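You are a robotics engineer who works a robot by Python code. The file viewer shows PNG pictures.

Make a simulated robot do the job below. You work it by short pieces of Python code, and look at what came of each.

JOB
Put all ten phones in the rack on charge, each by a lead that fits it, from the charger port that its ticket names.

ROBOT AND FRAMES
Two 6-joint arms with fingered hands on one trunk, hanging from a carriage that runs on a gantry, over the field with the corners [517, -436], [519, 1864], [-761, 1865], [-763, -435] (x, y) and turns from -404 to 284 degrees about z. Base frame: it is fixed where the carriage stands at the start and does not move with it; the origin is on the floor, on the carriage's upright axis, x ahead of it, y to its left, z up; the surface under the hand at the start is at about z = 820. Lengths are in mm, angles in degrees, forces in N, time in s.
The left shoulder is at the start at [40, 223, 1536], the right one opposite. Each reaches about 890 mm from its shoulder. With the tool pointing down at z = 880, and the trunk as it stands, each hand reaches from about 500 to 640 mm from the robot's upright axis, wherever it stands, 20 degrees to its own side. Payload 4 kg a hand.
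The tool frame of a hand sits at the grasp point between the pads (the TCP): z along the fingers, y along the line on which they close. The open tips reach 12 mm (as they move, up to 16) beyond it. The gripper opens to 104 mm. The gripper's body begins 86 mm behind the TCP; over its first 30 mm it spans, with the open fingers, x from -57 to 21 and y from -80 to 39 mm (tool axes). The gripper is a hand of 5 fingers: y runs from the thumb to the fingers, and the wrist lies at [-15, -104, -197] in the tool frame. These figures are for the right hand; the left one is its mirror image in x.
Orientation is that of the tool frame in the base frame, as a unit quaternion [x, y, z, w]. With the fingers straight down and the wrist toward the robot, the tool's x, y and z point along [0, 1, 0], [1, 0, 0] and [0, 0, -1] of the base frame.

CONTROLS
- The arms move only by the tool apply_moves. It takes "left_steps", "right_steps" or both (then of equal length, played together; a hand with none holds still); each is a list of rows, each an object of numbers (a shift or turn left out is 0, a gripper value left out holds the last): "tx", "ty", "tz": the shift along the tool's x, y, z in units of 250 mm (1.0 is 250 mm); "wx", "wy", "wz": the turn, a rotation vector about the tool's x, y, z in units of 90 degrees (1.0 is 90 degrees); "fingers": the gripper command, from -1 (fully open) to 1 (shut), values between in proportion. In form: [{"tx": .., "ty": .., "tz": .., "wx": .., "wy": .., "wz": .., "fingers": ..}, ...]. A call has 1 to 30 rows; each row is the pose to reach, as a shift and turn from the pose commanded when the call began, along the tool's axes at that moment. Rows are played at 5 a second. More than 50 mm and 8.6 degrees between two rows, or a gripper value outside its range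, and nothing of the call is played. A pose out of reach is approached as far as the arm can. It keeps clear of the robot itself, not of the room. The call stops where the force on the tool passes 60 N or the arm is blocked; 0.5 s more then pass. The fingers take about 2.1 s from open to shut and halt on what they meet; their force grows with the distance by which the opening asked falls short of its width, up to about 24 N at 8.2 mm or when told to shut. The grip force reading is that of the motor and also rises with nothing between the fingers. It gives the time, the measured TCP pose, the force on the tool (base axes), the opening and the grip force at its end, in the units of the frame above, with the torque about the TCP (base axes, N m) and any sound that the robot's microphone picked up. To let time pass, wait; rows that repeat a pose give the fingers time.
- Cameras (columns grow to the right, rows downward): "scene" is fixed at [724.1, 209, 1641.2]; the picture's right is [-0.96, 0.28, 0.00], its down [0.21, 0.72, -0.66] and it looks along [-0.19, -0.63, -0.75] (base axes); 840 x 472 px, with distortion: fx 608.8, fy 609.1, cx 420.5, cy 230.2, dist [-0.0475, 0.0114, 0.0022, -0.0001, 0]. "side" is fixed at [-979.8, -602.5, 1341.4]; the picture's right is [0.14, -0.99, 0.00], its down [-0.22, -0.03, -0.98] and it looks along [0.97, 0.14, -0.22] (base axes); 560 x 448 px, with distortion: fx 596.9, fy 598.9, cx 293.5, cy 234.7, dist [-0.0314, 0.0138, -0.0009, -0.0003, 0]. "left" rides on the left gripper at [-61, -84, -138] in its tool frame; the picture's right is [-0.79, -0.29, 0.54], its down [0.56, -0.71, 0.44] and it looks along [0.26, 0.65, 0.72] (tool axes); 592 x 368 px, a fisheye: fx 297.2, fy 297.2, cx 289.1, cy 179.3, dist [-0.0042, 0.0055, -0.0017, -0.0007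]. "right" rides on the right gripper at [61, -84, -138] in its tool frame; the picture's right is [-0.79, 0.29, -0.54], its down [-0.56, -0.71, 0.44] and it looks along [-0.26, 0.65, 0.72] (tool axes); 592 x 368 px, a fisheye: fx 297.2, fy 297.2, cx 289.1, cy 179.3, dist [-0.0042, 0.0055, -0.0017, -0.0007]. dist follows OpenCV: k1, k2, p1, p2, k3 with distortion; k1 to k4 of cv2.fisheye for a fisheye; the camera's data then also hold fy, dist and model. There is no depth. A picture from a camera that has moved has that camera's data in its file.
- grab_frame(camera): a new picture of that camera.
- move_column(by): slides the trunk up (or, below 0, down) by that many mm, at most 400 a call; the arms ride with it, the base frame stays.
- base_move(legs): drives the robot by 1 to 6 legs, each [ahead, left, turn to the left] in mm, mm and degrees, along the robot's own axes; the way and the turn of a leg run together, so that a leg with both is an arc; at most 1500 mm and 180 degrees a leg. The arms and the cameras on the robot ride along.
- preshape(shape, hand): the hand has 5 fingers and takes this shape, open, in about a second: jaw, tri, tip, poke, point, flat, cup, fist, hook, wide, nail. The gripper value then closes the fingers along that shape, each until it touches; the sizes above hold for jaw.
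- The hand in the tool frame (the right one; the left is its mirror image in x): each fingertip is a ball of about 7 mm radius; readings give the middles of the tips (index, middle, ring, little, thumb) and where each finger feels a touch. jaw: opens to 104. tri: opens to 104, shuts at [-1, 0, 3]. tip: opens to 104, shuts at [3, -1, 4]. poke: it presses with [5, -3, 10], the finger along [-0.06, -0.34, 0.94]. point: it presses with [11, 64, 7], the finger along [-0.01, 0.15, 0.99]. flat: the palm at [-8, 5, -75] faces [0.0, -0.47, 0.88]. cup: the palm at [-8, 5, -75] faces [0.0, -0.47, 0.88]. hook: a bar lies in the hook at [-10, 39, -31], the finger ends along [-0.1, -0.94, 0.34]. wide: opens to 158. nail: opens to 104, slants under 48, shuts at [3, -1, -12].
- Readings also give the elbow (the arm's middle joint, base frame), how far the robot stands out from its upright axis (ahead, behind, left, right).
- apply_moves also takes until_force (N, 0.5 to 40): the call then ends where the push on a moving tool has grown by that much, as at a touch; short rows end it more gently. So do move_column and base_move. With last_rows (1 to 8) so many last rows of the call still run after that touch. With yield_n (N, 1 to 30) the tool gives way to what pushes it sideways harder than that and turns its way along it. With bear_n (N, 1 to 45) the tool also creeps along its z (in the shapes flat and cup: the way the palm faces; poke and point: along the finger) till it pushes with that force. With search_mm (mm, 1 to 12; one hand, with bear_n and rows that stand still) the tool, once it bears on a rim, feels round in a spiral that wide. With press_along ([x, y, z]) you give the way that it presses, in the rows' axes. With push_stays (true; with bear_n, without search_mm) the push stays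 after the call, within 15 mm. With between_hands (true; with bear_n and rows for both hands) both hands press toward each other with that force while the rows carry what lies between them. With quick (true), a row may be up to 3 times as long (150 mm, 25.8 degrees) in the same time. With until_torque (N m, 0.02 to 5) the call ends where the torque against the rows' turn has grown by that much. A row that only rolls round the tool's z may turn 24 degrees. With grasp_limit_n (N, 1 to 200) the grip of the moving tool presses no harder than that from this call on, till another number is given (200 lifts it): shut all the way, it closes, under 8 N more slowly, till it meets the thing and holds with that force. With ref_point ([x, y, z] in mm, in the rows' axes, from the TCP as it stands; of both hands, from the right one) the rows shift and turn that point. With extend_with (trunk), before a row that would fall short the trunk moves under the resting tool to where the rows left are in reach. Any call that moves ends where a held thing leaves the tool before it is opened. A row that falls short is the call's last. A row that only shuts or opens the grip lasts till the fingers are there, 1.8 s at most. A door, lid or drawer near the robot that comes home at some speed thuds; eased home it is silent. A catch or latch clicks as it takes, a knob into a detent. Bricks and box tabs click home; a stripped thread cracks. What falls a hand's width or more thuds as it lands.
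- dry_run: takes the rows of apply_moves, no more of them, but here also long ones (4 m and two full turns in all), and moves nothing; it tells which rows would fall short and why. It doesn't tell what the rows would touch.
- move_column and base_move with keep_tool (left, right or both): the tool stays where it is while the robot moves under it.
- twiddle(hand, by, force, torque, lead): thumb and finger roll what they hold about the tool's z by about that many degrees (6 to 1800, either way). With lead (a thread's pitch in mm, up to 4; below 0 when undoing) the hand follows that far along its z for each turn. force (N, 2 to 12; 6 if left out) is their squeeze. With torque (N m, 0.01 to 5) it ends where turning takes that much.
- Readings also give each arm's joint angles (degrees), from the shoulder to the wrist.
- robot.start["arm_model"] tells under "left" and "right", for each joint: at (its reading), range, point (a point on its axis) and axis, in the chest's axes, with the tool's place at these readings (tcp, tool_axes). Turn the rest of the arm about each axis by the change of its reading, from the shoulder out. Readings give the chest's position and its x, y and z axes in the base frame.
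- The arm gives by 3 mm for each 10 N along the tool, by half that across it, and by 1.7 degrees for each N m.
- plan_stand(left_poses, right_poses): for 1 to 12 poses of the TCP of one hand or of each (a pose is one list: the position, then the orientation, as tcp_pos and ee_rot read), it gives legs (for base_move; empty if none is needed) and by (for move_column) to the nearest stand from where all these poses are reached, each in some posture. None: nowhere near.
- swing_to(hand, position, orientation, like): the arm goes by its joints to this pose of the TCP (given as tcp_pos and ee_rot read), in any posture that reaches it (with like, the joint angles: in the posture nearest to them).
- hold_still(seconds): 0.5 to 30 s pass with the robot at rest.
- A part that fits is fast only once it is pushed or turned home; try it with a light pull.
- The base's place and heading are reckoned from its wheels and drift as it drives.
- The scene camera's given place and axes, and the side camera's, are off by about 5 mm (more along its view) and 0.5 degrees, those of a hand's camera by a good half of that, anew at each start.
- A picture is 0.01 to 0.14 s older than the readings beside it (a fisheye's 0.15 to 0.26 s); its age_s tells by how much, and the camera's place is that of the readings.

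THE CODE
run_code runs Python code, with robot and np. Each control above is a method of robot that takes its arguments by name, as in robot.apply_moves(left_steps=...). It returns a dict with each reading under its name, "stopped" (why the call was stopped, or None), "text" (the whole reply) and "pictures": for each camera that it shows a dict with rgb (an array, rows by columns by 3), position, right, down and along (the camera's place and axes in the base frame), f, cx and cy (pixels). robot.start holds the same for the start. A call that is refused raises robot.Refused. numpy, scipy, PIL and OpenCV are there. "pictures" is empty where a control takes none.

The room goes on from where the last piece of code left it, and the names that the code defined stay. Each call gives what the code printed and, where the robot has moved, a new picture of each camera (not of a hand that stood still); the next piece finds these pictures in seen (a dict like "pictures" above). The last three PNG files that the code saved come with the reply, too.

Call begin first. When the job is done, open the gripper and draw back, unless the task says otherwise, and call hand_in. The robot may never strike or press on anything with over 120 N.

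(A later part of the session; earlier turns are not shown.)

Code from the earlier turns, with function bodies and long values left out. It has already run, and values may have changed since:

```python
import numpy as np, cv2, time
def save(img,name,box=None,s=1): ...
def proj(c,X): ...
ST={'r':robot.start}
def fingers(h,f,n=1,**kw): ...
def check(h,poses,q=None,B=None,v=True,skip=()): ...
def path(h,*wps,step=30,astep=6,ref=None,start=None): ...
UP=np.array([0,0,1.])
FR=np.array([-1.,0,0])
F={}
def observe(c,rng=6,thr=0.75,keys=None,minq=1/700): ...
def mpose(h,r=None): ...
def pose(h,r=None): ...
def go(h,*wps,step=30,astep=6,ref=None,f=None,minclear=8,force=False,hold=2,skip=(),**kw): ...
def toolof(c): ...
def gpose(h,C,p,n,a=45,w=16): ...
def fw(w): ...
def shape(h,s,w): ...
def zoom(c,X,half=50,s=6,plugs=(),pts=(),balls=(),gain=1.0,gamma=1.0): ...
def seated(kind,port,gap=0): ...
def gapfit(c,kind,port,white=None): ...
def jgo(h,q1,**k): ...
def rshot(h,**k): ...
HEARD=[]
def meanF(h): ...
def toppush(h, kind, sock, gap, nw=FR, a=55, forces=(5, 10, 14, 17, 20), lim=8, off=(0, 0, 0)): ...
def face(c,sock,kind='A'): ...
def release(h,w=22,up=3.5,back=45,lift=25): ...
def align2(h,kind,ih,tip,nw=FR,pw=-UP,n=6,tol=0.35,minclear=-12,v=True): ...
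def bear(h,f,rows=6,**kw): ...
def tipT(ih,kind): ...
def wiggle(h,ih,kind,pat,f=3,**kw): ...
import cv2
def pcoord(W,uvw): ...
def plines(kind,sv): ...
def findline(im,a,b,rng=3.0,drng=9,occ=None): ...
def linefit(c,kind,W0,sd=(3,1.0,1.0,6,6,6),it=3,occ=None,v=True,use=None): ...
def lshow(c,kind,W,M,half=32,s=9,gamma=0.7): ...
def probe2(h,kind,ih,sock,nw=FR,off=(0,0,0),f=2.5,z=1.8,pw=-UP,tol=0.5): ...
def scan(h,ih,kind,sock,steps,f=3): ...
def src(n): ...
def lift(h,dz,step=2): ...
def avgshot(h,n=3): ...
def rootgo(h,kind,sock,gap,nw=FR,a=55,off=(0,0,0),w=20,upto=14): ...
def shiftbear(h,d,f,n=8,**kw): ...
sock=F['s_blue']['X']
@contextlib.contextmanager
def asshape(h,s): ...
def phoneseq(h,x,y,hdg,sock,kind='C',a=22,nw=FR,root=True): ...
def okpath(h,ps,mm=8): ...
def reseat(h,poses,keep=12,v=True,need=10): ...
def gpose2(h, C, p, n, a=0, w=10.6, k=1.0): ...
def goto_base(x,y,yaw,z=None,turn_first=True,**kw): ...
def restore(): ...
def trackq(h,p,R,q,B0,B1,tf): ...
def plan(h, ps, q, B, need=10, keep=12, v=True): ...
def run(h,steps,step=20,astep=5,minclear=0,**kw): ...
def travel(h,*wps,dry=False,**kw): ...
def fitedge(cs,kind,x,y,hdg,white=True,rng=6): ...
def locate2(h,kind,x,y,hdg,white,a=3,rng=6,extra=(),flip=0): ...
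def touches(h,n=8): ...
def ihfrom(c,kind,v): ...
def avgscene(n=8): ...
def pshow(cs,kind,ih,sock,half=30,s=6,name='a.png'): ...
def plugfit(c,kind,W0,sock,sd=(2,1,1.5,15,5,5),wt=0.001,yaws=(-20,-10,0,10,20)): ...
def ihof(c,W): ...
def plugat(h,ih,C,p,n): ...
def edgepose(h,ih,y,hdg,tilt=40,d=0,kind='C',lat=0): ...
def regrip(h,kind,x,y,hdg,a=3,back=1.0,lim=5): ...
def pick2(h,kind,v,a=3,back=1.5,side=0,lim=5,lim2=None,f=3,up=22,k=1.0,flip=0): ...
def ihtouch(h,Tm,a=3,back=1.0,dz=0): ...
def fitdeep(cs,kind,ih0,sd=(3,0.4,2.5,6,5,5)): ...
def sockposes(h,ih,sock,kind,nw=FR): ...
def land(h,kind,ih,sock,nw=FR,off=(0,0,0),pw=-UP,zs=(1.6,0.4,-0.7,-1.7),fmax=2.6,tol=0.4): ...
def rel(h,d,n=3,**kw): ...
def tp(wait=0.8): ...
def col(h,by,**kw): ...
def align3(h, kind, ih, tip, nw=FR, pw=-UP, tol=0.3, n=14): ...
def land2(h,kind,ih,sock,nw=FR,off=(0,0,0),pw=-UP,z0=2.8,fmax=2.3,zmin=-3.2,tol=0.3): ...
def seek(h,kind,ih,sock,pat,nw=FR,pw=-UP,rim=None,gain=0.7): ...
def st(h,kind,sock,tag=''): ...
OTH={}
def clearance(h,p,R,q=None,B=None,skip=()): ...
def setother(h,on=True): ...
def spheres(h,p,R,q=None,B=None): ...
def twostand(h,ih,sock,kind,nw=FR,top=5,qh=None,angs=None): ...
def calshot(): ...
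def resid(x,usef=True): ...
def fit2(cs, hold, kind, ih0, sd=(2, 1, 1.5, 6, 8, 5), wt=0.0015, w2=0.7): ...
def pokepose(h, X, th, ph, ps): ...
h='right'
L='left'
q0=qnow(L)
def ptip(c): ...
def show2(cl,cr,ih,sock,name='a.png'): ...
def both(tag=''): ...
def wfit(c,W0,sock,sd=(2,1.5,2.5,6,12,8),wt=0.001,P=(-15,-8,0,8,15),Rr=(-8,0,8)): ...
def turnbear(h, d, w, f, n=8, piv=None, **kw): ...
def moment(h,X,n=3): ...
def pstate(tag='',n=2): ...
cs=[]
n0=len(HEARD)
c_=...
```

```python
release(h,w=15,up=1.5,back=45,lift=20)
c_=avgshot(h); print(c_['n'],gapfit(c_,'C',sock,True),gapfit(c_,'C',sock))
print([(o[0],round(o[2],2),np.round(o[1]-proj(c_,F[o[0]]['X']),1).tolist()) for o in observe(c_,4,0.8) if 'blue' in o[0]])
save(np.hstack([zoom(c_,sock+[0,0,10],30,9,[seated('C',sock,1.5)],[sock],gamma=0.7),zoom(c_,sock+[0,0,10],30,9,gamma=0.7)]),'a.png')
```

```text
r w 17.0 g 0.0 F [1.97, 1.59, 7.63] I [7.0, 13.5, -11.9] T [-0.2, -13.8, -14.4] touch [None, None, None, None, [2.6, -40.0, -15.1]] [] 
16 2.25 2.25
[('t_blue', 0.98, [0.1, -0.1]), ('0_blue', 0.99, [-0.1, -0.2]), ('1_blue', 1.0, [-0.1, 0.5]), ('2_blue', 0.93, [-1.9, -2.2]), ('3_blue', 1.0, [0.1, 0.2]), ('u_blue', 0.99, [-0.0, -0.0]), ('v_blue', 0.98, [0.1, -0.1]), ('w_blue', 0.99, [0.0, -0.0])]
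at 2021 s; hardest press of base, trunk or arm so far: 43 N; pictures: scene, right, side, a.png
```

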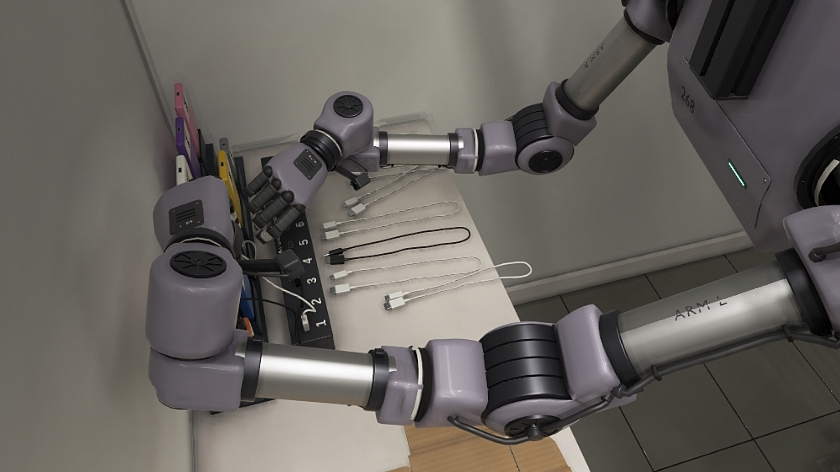

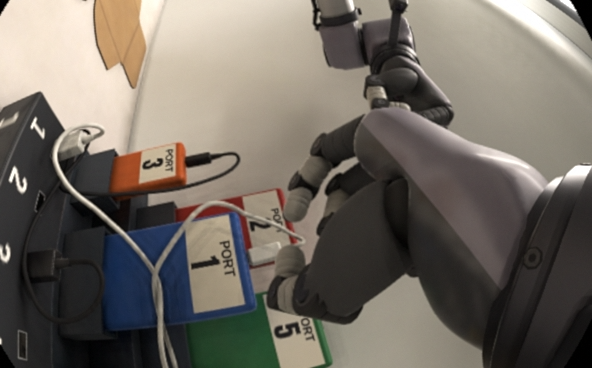

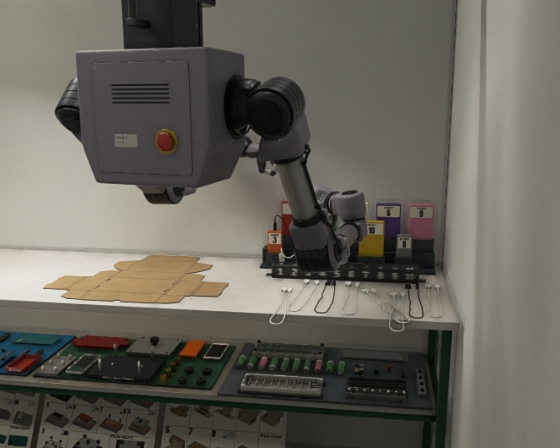

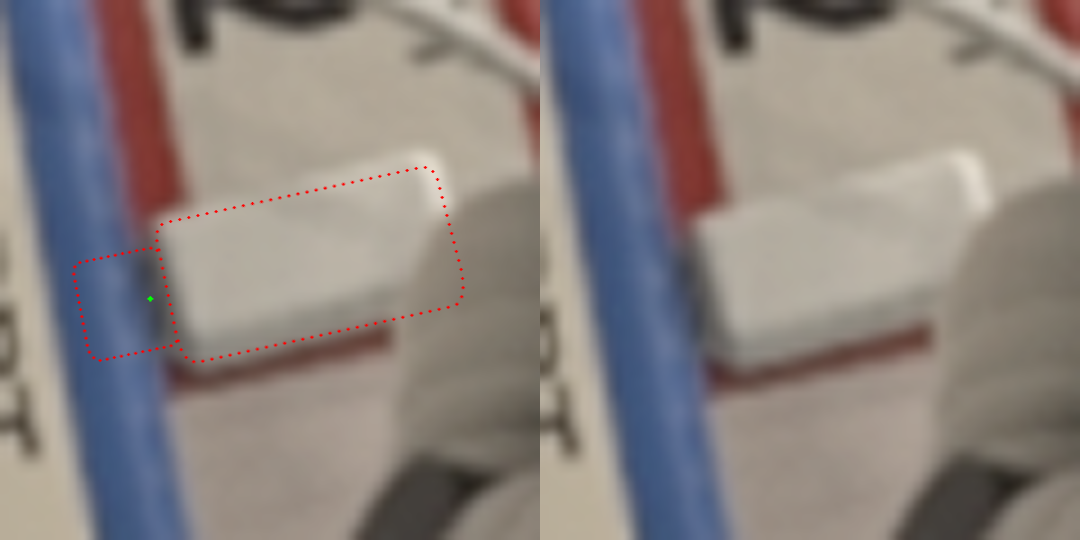

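```python
for n in ['rootgo','pushnull','gpose','gframe','tips','shape','asshape','portseq2','phoneseq','sockposes','toport','start','nailpick','locate','locate2','carry','sweep']: print(src(n))
```

```text
#122 def rootgo(h,kind,sock,gap,nw=FR,a=55,off=(0,0,0),w=20,upto=14):
    X=sock+[0,0,gap+PL[kind]['L']+9.5]+np.array(off); zt=unit(-nw+[0,0,-0.6])
    if SHAPE[h]!='tip':
        g=gpose(h,X,-UP,nw,a,5); go(h,(g[0]+nw*80+[0,0,50],g[1]),minclear=-8); shape(h,'tip',w)
    else: fingers(h,fw(w),2)
    g=gpose(h,X,-UP,nw,a,5)
    go(h,(g[0]-zt*50,g[1]),minclear=-3); c0=rshot(h); r=go(h,(g[0]-zt*upto,g[1]),step=5,minclear=-3,until_force=3); c=rshot(h)
    if r['stopped']: print('touched on the way',rest(r))
    return [c0,c]

#87 def pushnull(h,forces,k=0.55,rows=8,**kw):
    n0=len(HEARD)
    for fN in forces:
        upd(robot.hold_still(seconds=0.6)); Fm=meanF(h); d=np.clip(k*Fm,-1.8,1.8); d[2]=0; R=pose(h)[1]; t=R.T@d/250
        if len(HEARD)>n0: break
        print('  F',Fm,'-> push',fN)
        upd(robot.apply_moves(**{h+'_steps':[dict(tx=float(t[0]),ty=float(t[1]),tz=float(t[2]))]*rows},bear_n=fN,press_along=dn(h),**kw)); EST[h]=None
        if len(HEARD)>n0: break
    upd(robot.hold_still(seconds=0.6)); tinfo(h); return len(HEARD)>n0

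#19 def gpose(h,C,p,n,a=45,w=16):
    p=unit(p); n=unit(np.array(n,float)-p*(p@np.array(n,float)))
    z=p*np.sin(np.radians(a))-n*np.cos(np.radians(a)); y=np.cross(p,n) if h=='right' else np.cross(n,p)
    o,G=gframe(h,w); R=frameYZ(y,z)@G.T
    return np.array(C,float)-R@o,R

#19 def gframe(h,w):
    I,T=tips(h,w); y=unit(I-T); z=unit(np.array([0,0,1.])-y*y[2]); return (I+T)/2,np.stack([np.cross(y,z),y,z],1)

#19 def tips(h,w):
    if SHAPE[h]=='tip': I=np.array([5.9+0.04*w,w/2+6.4,4.1]); T=np.array([0.4,-w/2-7.8,3.2])
    else: I=np.array([6.7+0.025*w,w/2+6.2,-12.1]); T=np.array([0.4,-w/2-8.1,-13.0])
    if h=='left': I[0]*=-1; T[0]*=-1
    return I,T

#26 def shape(h,s,w):
    upd(robot.preshape(shape=s,hand=h)); SHAPE[h]=s; return fingers(h,fw(w),2)

#129 def asshape(h,s):
    o=SHAPE[h]; SHAPE[h]=s
    try: yield
    finally: SHAPE[h]=o

#98 def portseq2(h,x,y,hdg,port,a=22):
    hv,g=hover(h,x,y,hdg,a,dz=110); i1=gpose(h,port+[-55,0,75],-UP,FR,a,15.4); i2=gpose(h,port+[0,0,14],-UP,FR,a,15.4)
    up=(g[0]+[0,0,70],g[1]); r1=gpose(h,port+[-60,0,85],-UP,FR,55,15.4); r2=gpose(h,port+[0,0,32],-UP,FR,55,15.4)
    return seq(hv,g,up,i1,i2,i1,r1,r2)

#129 def phoneseq(h,x,y,hdg,sock,kind='C',a=22,nw=FR,root=True):
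    with asshape(h,'nail'):
        W=PL[kind]['W']; hv,g=hover(h,x,y,hdg,a,W,dz=110); up=(g[0]+[0,0,90],g[1])
        i1=gpose(h,sock+70*nw+[0,0,45],-UP,nw,a,W); i2=gpose(h,sock+[0,0,14],-UP,nw,a,W)
        r1=gpose(h,sock+70*nw+[0,0,75],-UP,nw,55,W); r2=gpose(h,sock+[0,0,32],-UP,nw,55,W)
    return seq(hv,g,up,i1,i2,i1,r1,r2) if root else seq(hv,g,up,i1,i2)

#191 def sockposes(h,ih,sock,kind,nw=FR):
    return [plugtool(h,ih,sock+[0,0,z_],kind,nw=Rz(y_)@nw) for z_,y_ in ((10,0),(-7,0),(0,12),(0,0),(0,-10))]

#100 def toport(h,kind,white,sock,mids=(),a=22,nw=FR,lim=11,dx=-55,dz=60,back=1.5):
    fingers(h,1.0,3,grasp_limit_n=lim); sx=1 if h=='right' else -1
    ih0=pert(inhand0(h,kind,a,back),np.array([-0.5,sx*1.6,0.3 if kind=='A' else 2.3,0,0,0])); i1=plugtool(h,ih0,sock+dx*(-nw)+[0,0,dz],kind,nw=nw); cs=[]
    for m in mids: go(h,m,astep=5,step=20); cs.append(shot(h))
    go(h,i1,astep=5,step=20); c=rshot(h,wide=False); tinfo(h)
    if c['n']>=5: setdrift([c])
    go(h,plugtool(h,ih0,sock+30*nw+[0,0,22],kind,nw=nw),step=15,minclear=0); c2=rshot(h); cs=cs[-1:]+[c,c2]
    x,s_=fithand(cs[-2:],kind,ih0,white,sd=(3,0.7,1.8,4,6,4)); print('in hand',x,round(s_,3)); ih=pert(ih0,x)
    save(np.hstack([zoom(toolcam(c_),ih[0]+5*ih[1],36,4,[(kind,*ih)]) for c_ in cs]),'b.png'); return ih,ih0

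#101 def start(h,kind,ih,sock,nw=FR,off=(0,0,0),forces=(4,7)):
    ca,cb,e=probe(h,kind,ih,sock,nw,off); t=depth(cb,kind,ih,sock); cs=[ca,cb]
    if t[2]<-1.0:
        pushnull(h,forces); cc=rshot(h); t=depth(cc,kind,ih,sock); cs.append(cc)
    ca['W']=(kind,*toworld(toolof(ca),ih)); dshow(cs,sock); return t

#61 def nailpick(h,kind,v,a=22,back=1.5,side=0,lim=5,bear=3,lift=22):
    p_=hd(v[2]); g=gpose(h,np.array([v[0],v[1],828.3])-back*p_+side*np.cross(UP,p_),p_,UP,a,PL[kind]['W'])
    go(h,(g[0]+[0,0,22],g[1]),minclear=-2); go(h,(g[0]+[0,0,11],g[1]),minclear=-2); c=shot(h)
    go(h,(g[0]+[0,0,10],g[1]),minclear=-2)
    quiet(go,h,(g[0]+[0,0,-5],g[1]),step=1.5,until_force=2.5,minclear=-9); EST[h]=None
    upd(robot.apply_moves(**{h+'_steps':[{}]*5},bear_n=bear,press_along=dn(h))); c2=tshot(h); print(' tips',c2['tips'],c2['n'])
    if np.mean(c2['tips'],0)[2]>830.6: print('NOT DOWN'); return [c2]
    upd(robot.apply_moves(**{h+'_steps':[{'fingers':1.0}]*3},bear_n=bear,press_along=dn(h),grasp_limit_n=lim)); EST[h]=None
    c3=tshot(h); p,R=pose(h); go(h,(p+[0,0,lift],R),step=5,minclear=-9); c4=tshot(h)
    return [c2,c3,c4]

#70 def locate(h,kind,x,y,hdg,white,a=22,rng=6,extra=(),flip=0):
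    g=gpose(h,(x,y,828.3),hd(hdg+flip),UP,a,PL[kind]['W']); go(h,(g[0]-25*hd(hdg+flip)+[0,0,42],g[1]),minclear=0); c=shot(h)
    if c['n']<3: EST[h]=toolof(c)
    v,sc=fitflat([c]+list(extra),kind,x,y,hdg,white,rng=rng); print('flat',v,round(sc,3),'n',c['n']); c['W']=(kind,np.array([v[0],v[1],TZ+PL[kind]['T']/2]),hd(v[2]),UP)
    return v,c

#169 def locate2(h,kind,x,y,hdg,white,a=3,rng=6,extra=(),flip=0):
    g=gpose2(h,(x,y,828),hd(hdg+flip),UP,a,PL[kind]['W']); go(h,(g[0]-22*hd(hdg+flip)+[0,0,38],g[1]),minclear=0); c=rshot(h)
    if c['n']<2: EST[h]=toolof(c)
    v,sc=fitflat([c]+list(extra),kind,x,y,hdg,white,rng=rng); print('flat',v,round(sc,3),'n',c['n']); c['W']=(kind,np.array([v[0],v[1],TZ+PL[kind]['T']/2]),hd(v[2]),UP)
    return v,c

#68 def carry(h,kind,v,tgt,a=15,lift=12,side=0,w=None,zc=828.3):
    p_=hd(v[2]); W=PL[kind]['W']; g=gpose(h,np.array([v[0],v[1],zc])+side*np.cross(UP,p_),p_,UP,a,W); fingers(h,fw(w or W+8),2)
    go(h,(g[0]+[0,0,24],g[1]),minclear=-2); go(h,(g[0]+[0,0,14],g[1]),minclear=-2); c=shot(h); go(h,(g[0]+[0,0,13],g[1]),minclear=-2)
    quiet(go,h,(g[0]+[0,0,-3],g[1]),step=1.5,until_force=2,minclear=-9); EST[h]=None; c1=tshot(h); z=np.mean(c1['tips'],0)[2]; print(' tips z',round(z,1))
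    if z>TZ+PL[kind]['T']+7.6: print('TOO HIGH'); return [c1]
    fingers(h,1.0,4,grasp_limit_n=5); c2=tshot(h); p,R=pose(h); go(h,(p+[0,0,lift],R),step=4,minclear=-9); c3=tshot(h)
    if not ST['r'].get(h+'_touch') or ST['r'][h+'_grip_width']<1: print('NOT HELD'); return [c1,c2,c3]
    for t in tgt:
        g2=gpose(h,np.array([t[0],t[1],z+(t[3] if len(t)>3 else lift)]),hd(t[2]),UP,a,W); r=go(h,g2,step=12,astep=4,minclear=-9)
        if r['stopped']: return [c1,c2,c3,tshot(h)]
    p,R=pose(h); quiet(go,h,(np.array([p[0],p[1],p[2]-(t[3] if len(t)>3 else lift)-3]),R),step=2,until_force=1.5,minclear=-9); EST[h]=None; c4=tshot(h)
    fingers(h,fw(W+8),2); p,R=pose(h); go(h,(p+[0,0,22],R),step=6,minclear=-9)
    return [c1,c2,c3,c4]

#100 def sweep(h,kind,ih,sock,over=20,z=1.4,nw=FR,start=28):
    align(h,kind,ih,sock+start*nw+[0,0,z+3],nw,n=1); align(h,kind,ih,sock+start*nw+[0,0,z],nw,n=2,tol=1)
    p,R=pose(h); r=go(h,(p-nw*(start+over),R),step=4,until_force=2.5,minclear=-6); c=rshot(h); print(' swept to',tipof(toolof(c),ih,kind)-sock)
    p,R=pose(h); go(h,(p+[0,0,2],R),minclear=-6); return c
at 2021 s; hardest press of base, trunk or arm so far: 43 N; pictures: none, as the robot has not moved
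```

```python
setother('left',True); qL_view=q0.copy(); jgo(L,qL_view); setother('right',True)
with asshape(h,'tip'):
    g=gpose(h,sock+[0,0,34],-UP,FR,50,5); check(h,path(h,(g[0]+FR*80+[0,0,50],g[1]),(g[0]+FR*40+[0,0,25],g[1]),g))
cs=rootgo(h,'C',sock,2.2,a=50)
save(np.hstack([zoom(c_,sock+[0,0,25],50,5,[seated('C',sock,2.2)],[sock],c_['tips'],gamma=0.7) for c_ in cs]),'a.png')
```

```text
{'n': 8, 'bad': None, 'margin': 30, 'jump': 12, 'clear': (41.5, 'blue', 10, 7), 'q': array([  31.,    7.,    0.,   75., -123.,   71.,   79.])}
at 2033 s; hardest press of base, trunk or arm so far: 43 N; pictures: scene, right, left, side, a.png
```

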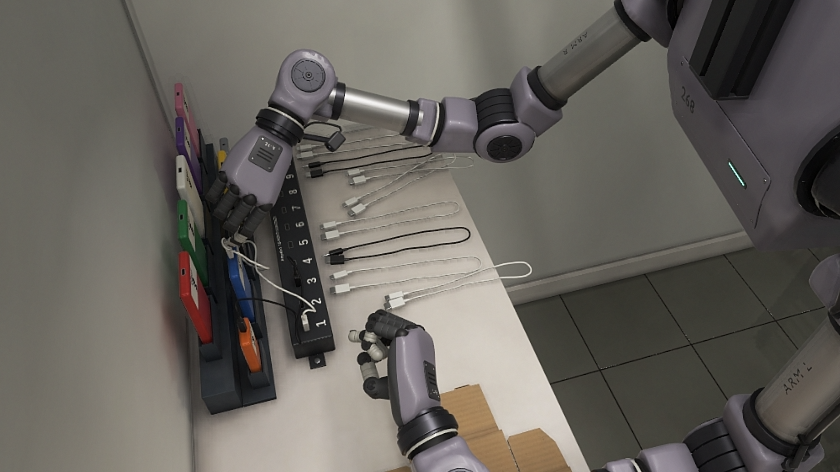

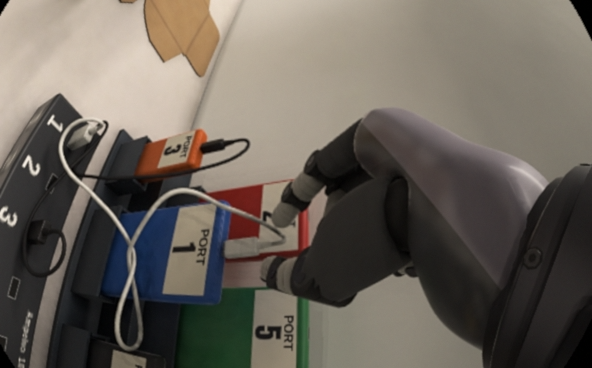

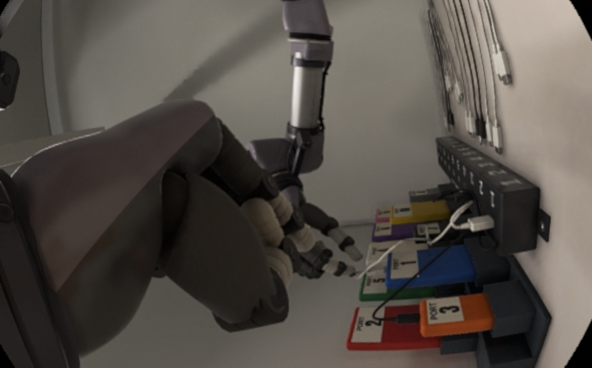

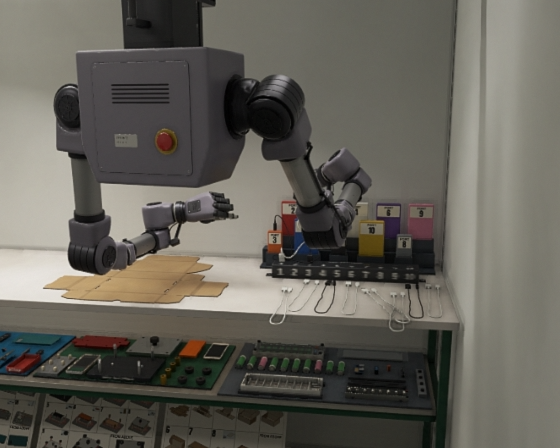

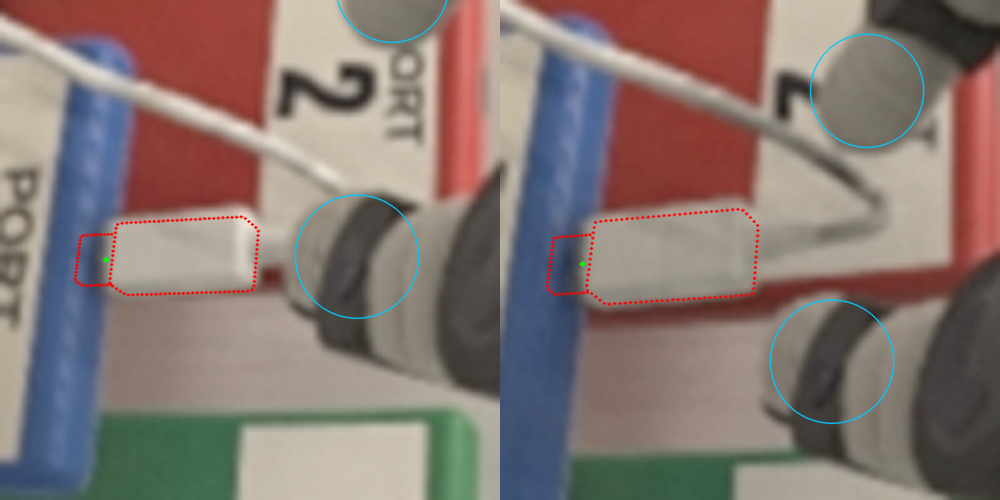

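```python
g0=gapfit(cs[1],'C',sock)
ok,cs2=toppush(h,'C',sock,2.2,a=50,forces=(5,10,13))
print(g0,[gapfit(c_,'C',sock) for c_ in cs2])
save(np.hstack([zoom(c_,sock+[0,0,18],36,7,[seated('C',sock,2.2)],[sock],gamma=0.7) for c_ in [cs[1]]+cs2]),'a.png')
```

```text
r w 0.0 g 3.8 F [-0.52, 0.39, 1.02] I [4.9, -0.3, 2.5] T [-2.3, -4.4, 3.3] touch [[1.6, 1.1, 8.5], None, None, None, [1.3, -0.7, 6.6]] [] 
  tips [-3.95 -2.92 35.46] 13
  F [-0.4   0.1   0.67] -> push 5
  F [-0.54  1.61  4.97] -> push 10
  F [-0.23  0.9   9.46] -> push 13
r w 0.0 g 7.9 F [-0.23, 1.02, 12.51] I [4.9, -0.1, 3.0] T [-4.2, -0.7, 3.1] touch [[3.8, 2.0, 9.7], None, None, None, [-1.4, 0.3, 7.1]] [] 
  tips [ 1.72  1.61 34.17] snap False
1.0 [np.float64(1.0), np.float64(1.25)]
at 2048 s; hardest press of base, trunk or arm so far: 43 N; pictures: scene, right, side, a.png
```

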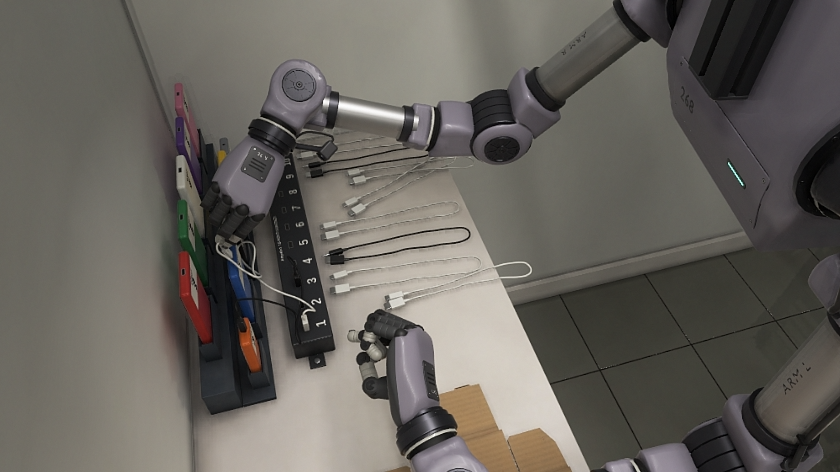

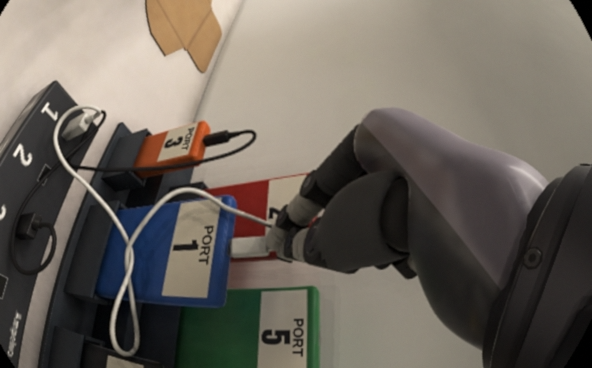

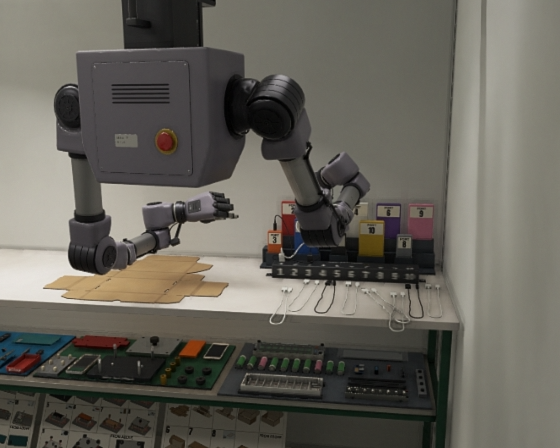

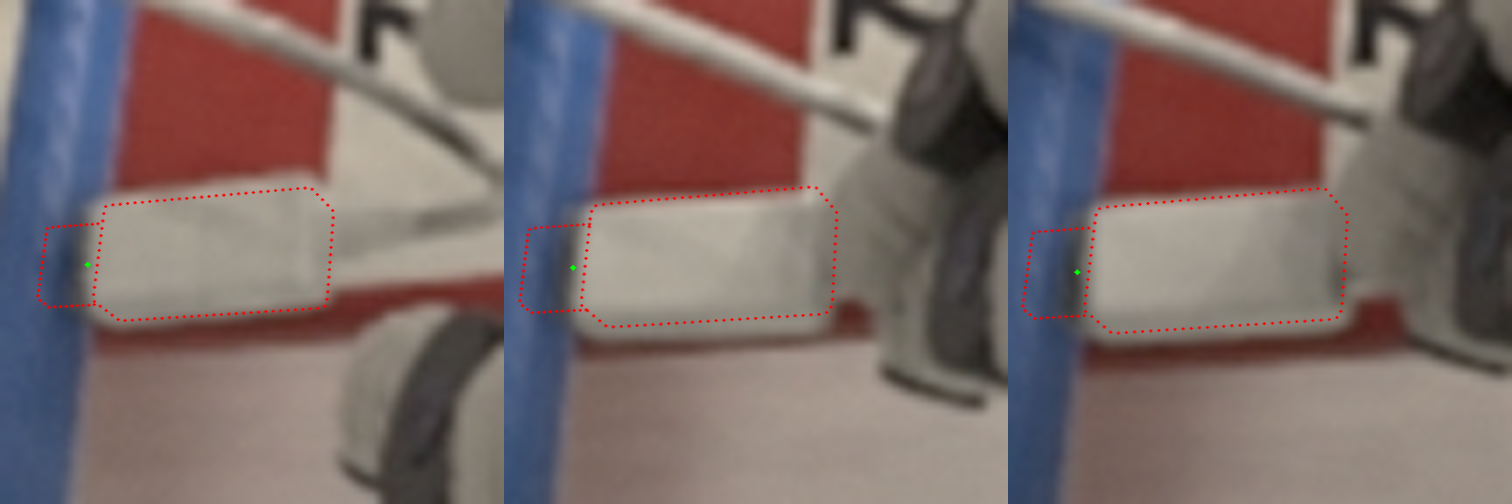

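```python
release(h,w=24,up=3.5,back=60,lift=25)
c_=avgshot(h); print(c_['n'],gapfit(c_,'C',sock),gapfit(c_,'A',F['p1']['X']),HEARD[-3:])
sc_=avgscene()
save(cv2.resize(sc_['rgb'][100:430,150:560],None,fx=3.5,fy=3.5,interpolation=cv2.INTER_CUBIC),'a.png')
print(src('tabletop')); print(src('hover')); print(src('ready')); print(src('stands')); print(src('reseat'))
```

```text
r w 26.9 g 0.1 F [-0.18, -0.15, 0.7] I [6.8, 19.2, 3.8] T [-0.2, -19.9, 3.0] touch None [] 
off target by 9.6 0.4 []
off target by 8.1 0.4 []
21 0.25 2.75 [(690.6, 'heard: pop'), (973.9, 'heard: snap'), (2012.2, 'heard: snap')]
#68 def tabletop(c,xr=(400,780),yr=(-800,-150),s=2,name='a.png',z=824,step=40): save(grid(ortho(c,z,xr,yr,s),xr,yr,s,step),name)

#68 def hover(h,x,y,hdg,a=22,w=15.4,dz=90):
    g=gpose(h,(x,y,828.3),hd(hdg),UP,a,w); return (g[0]-25*hd(hdg)+[0,0,dz],g[1]),g

#68 def ready(h,poses,**k):
    B,q=choose(h,poses,**k); moved=np.abs(B-Bnow()).max()>=6; transit(h,B,q); go(h,poses[0]); c=shot(h,wide=moved,v=moved)
    if moved and c['n']>=5: setdrift([c])
    return c

#19 def stands(h,poses,Bs,seeds,top=5,v=True):
    out=[]
    for s in seeds:
        idx=np.arange(len(Bs)); Q=np.repeat(np.array(s,float)[None],len(Bs),0); M=np.full(len(Bs),99.); C=np.full(len(Bs),999.); S5=np.full(len(Bs),99.); Q0=None
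        for i,(p,R) in enumerate(poses):
            Qn,E=ikb(h,p,R,Bs[idx],Q,25 if i==0 else 10); ok=E<1.5
            if i>0: ok&=np.abs(Qn-Q).max(1)<60
            else: Q0=Qn.copy()
            M=np.minimum(M,marginb(h,Qn)); C=np.minimum(C,armclear(h,Qn,Bs[idx])); S5=np.minimum(S5,np.abs(Qn[:,5]))
            idx,Q,M,C,S5,Q0=idx[ok],Qn[ok],M[ok],C[ok],S5[ok],Q0[ok]
            if len(idx)==0: break
        for k in range(len(idx)): out.append((min(M[k],C[k]/2,S5[k]*1.5),Bs[idx[k]],M[k],C[k],S5[k],Q0[k],Q[k]))
    out.sort(key=lambda o:-o[0])
    if v:
        for o in out[:top]: print(round(o[0]),o[1],'margin',round(o[2]),'clear',round(o[3]),'q5',round(o[4]),np.round(o[5][JI]).astype(int),np.round(o[6][JI]).astype(int))
    return out

#139 def reseat(h,poses,keep=12,v=True,need=10):
    q0=qnow(h); ps=[pose(h)]+list(poses); cur=stands(h,ps[1:],Bnow()[None],[q0],v=False)
    if cur and cur[0][0]>=keep and Bnow()[0]<208 and np.abs(cur[0][5]-q0).max()<45: print('stay',round(cur[0][0])); return
    out=[o for o in stands(h,ps,GRID[h],[q0],v=False) if o[0]>=need]; B0=Bnow(); out.sort(key=lambda o:-(min(o[0],28)-np.linalg.norm(o[1][:3]-B0[:3])/80-abs(o[1][3]-B0[3])/10))
    for o in out[:60]:
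        res=[(track(h,o[1],tf),tf) for tf in ((False,) if B0[0]>206 else (True,False))]; (m,q),tf=max(res,key=lambda r:r[0][0])
        if m>=min(8,marginb(h,q0[None])[0]-1) and np.abs(q-o[5]).max()<5:
            print('reseat',round(o[0]),o[1],'way',round(m),np.round(o[5][JI]).astype(int),np.round(o[6][JI]).astype(int))
            goto_base(o[1][0],o[1][1],o[1][3],o[1][2],tf,keep_tool=h); return
    raise RuntimeError('no stand to slide to (%d)'%len(out))
at 2055 s; hardest press of base, trunk or arm so far: 43 N; pictures: scene, right, side, a.png
```

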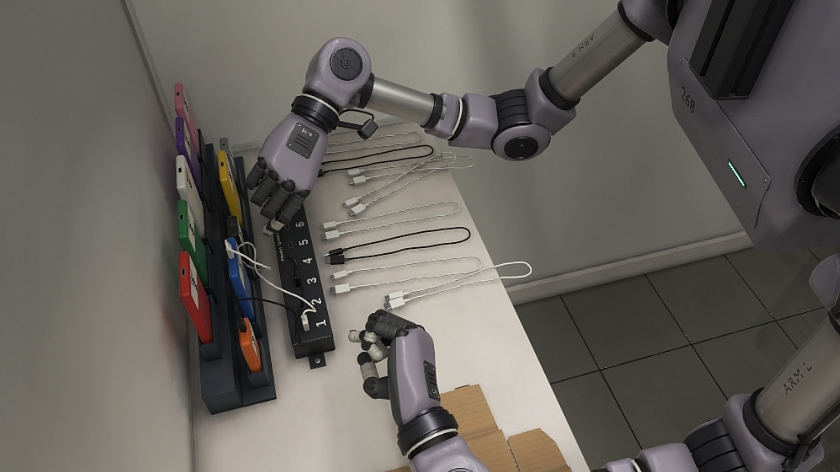

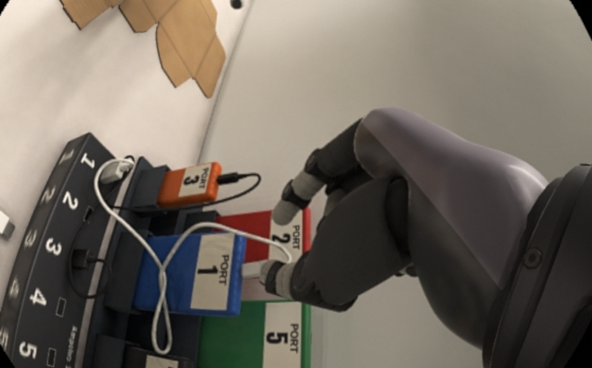

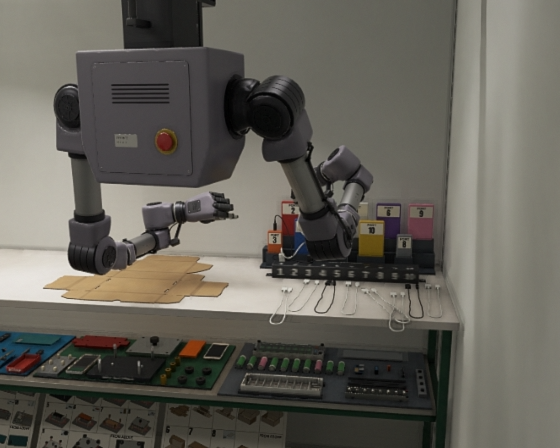

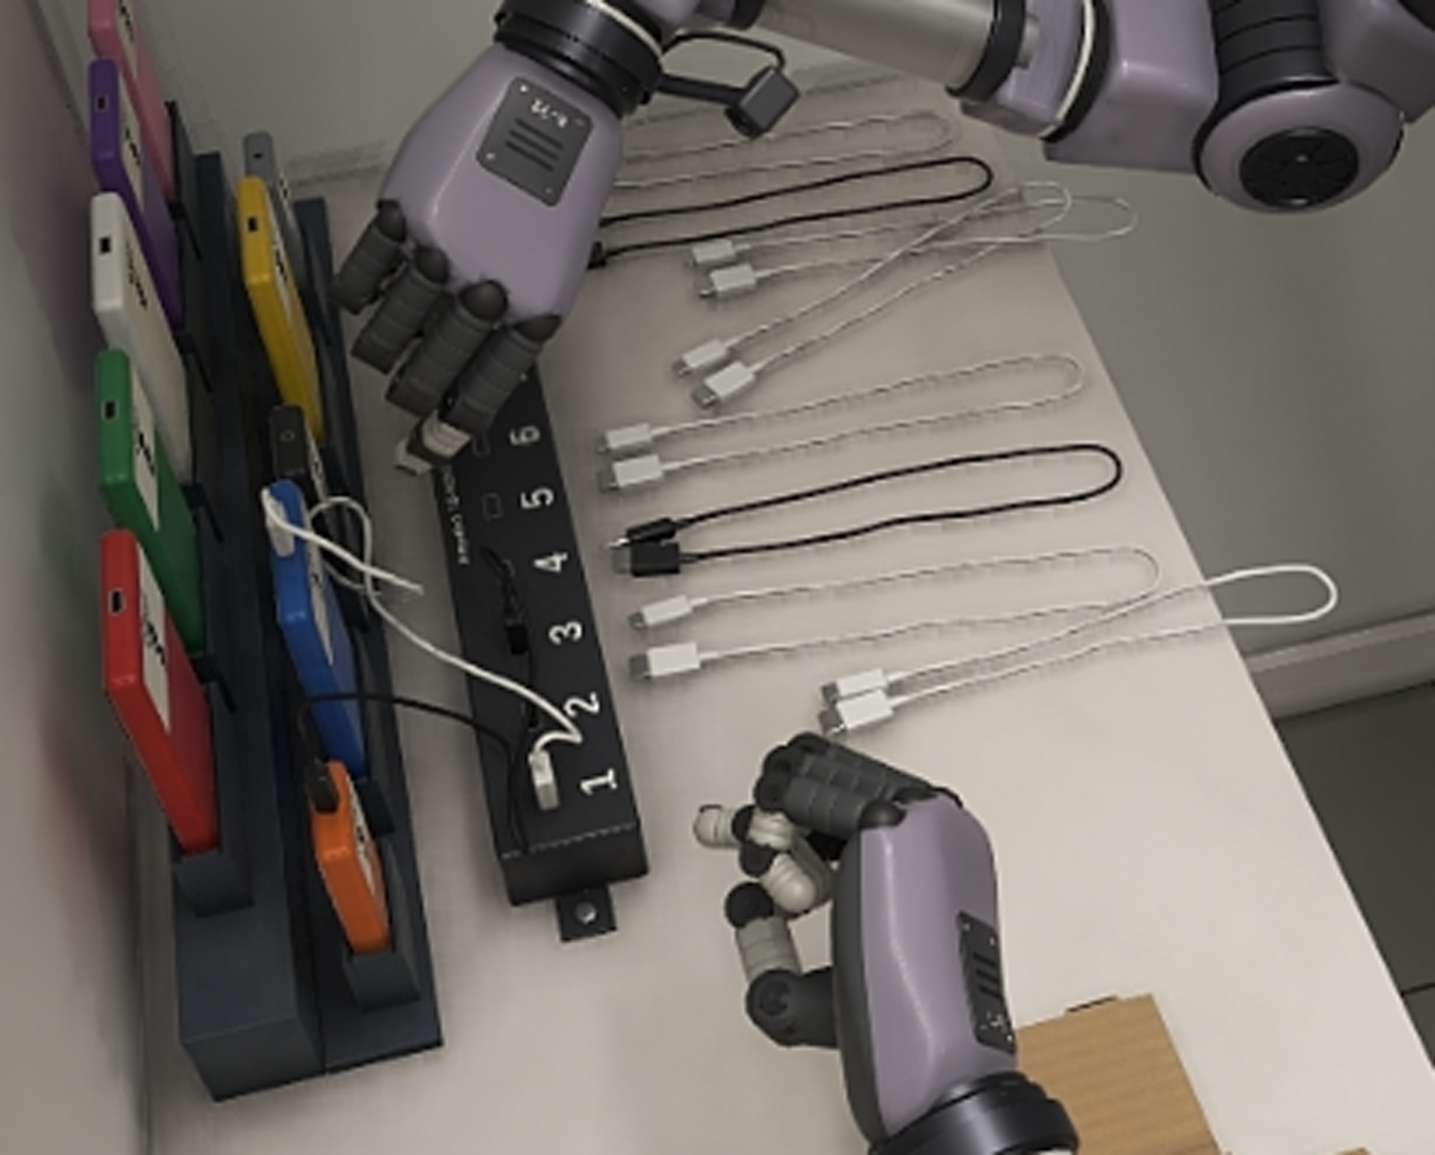

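```python
OTH['left']=None; setother('right',True); DONE={'orange':3,'blue':1}
port=F['p2']['X']
p_,R_=pose(h); go(h,(p_+[-50,0,20],R_)); shape(h,'nail',13)
g=gpose(h,port+[-25,0,95],-UP,FR,30,15.4)
check(h,path(h,g,gpose(h,port+[0,0,60],-UP,FR,30,15.4),gpose(h,port+[0,0,22],-UP,FR,30,15.4)))
go(h,g,step=15); c_=avgshot(h); print(c_['n'],toolof(c_)[0]-mpose(h)[0]); cl=avgshot(L); print(cl['n'])
save(np.hstack([zoom(c_,port+[0,0,15],90,4,[seated('A',F[k]['X'],1.5) for k in ('p1','p3')],[port],gamma=0.55),zoom(cl,port+[0,0,45],90,4,[seated('A',F[k]['X'],1.5) for k in ('p1','p3')],[port],gamma=0.55)]),'a.png')
```

```text
{'n': 8, 'bad': None, 'margin': 26, 'jump': 14, 'clear': (14.4, 'charger', 10, 7), 'q': array([   8.,    3.,    0.,   73., -100.,   50.,   30.])}
15 [-1.64 -0.38 -0.98]
14
at 2063 s; hardest press of base, trunk or arm so far: 43 N; pictures: scene, right, side, a.png
```

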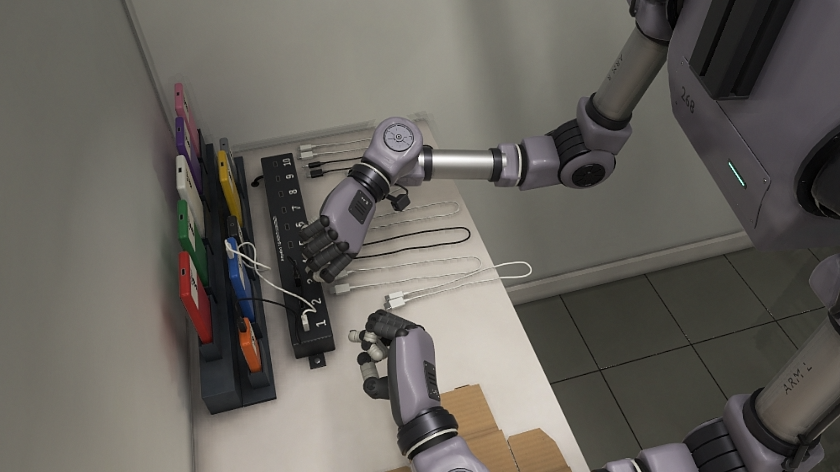

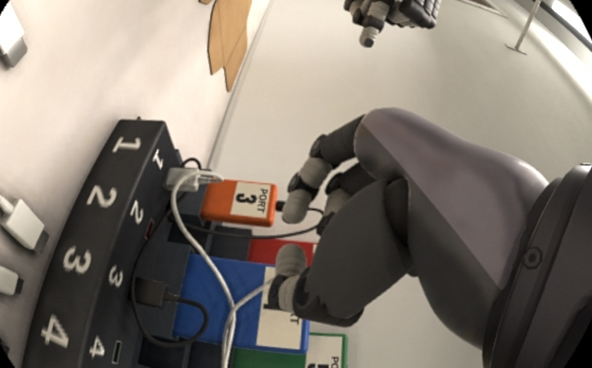

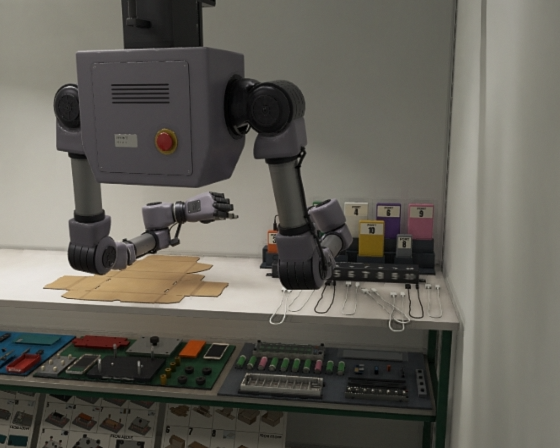

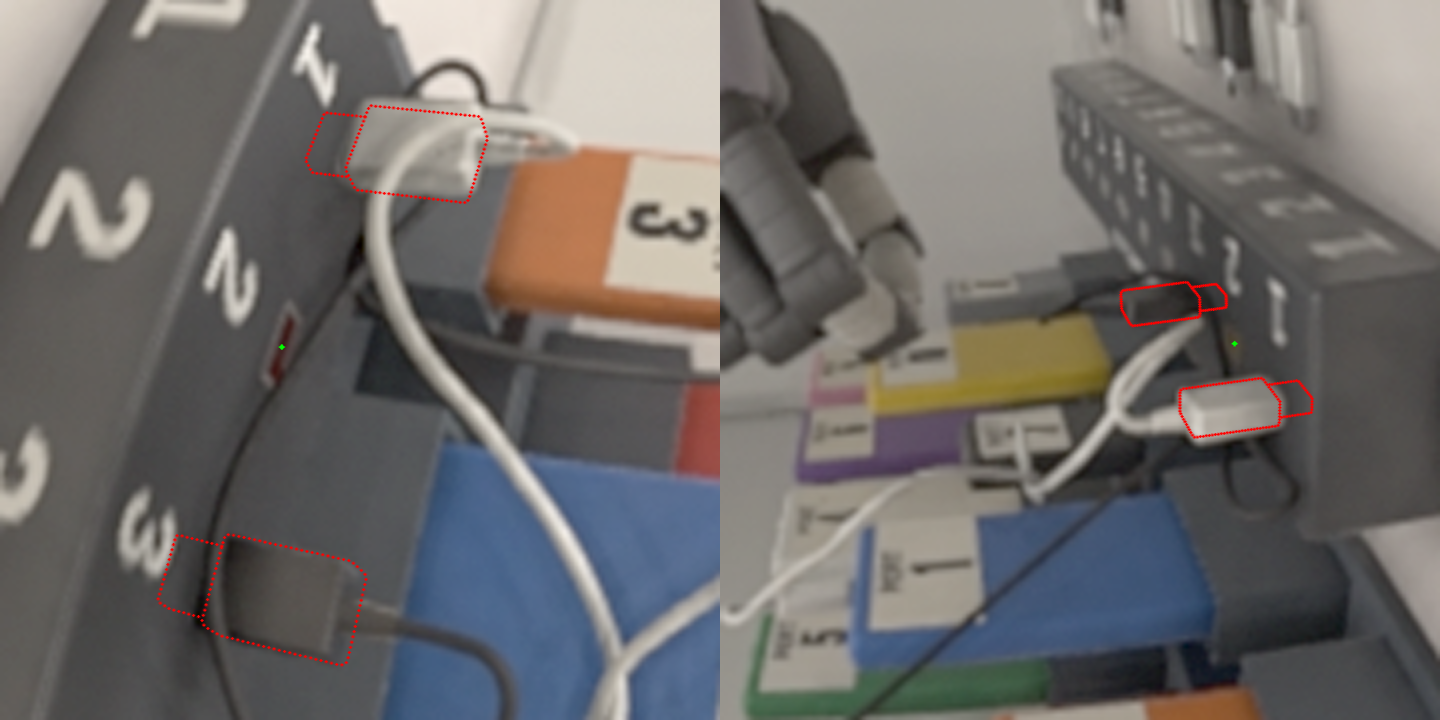

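```python
fingers(h,fw(11),2)
a_=40
go(h,gpose(h,port+[-35,0,60],-UP,FR,a_,11),gpose(h,port+[-35,0,23],-UP,FR,a_,11),step=10); c_=rshot(h); print(np.mean(c_['tips'],0)-port)
cs=[]
for dx in (-15,-8,-3,0,3):
    r=go(h,gpose(h,port+[dx,0,23],-UP,FR,a_,11),step=3,until_force=3,minclear=-5); c_=rshot(h); cs.append(c_); print(dx,np.round(np.mean(c_['tips'],0)-port,1),meanF(h),ST['r'][h+'_moment'],ST['r'].get(h+'_touch'))
    if r['stopped']: break
cl=avgshot(L)
save(np.hstack([zoom(c_,port+[0,0,15],110,3,[seated('A',F[k]['X'],1.5) for k in ('p1','p3')],[port],gamma=0.55),zoom(cl,port+[0,0,25],55,6,[seated('A',F[k]['X'],1.5) for k in ('p1','p3')],[port],gamma=0.55)]),'a.png')
```

```text
[-35.74   0.89  23.15]
-15 [-14.1  -1.   22.2] [ 0.32 -0.18  0.05] [-0.02, 0.01, 0.02] None
-8 [-9.2  0.6 23.7] [-0.11  0.12 -0.19] [-0.01, -0.02, 0.05] None
STOPPED stopped in row 4 (right hand): the force on the tool changed by as much as was asked; the commanded pose now lies on the row's line, as far along as the tool got
-3 [-3.2  0.5 21.9] [-1.85  0.06 -0.05] [0.0, 0.02, -0.01] [None, None, None, None, [-7.1, -35.0, -13.2]]
at 2074 s; hardest press of base, trunk or arm so far: 43 N; pictures: scene, right, side, a.png
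```

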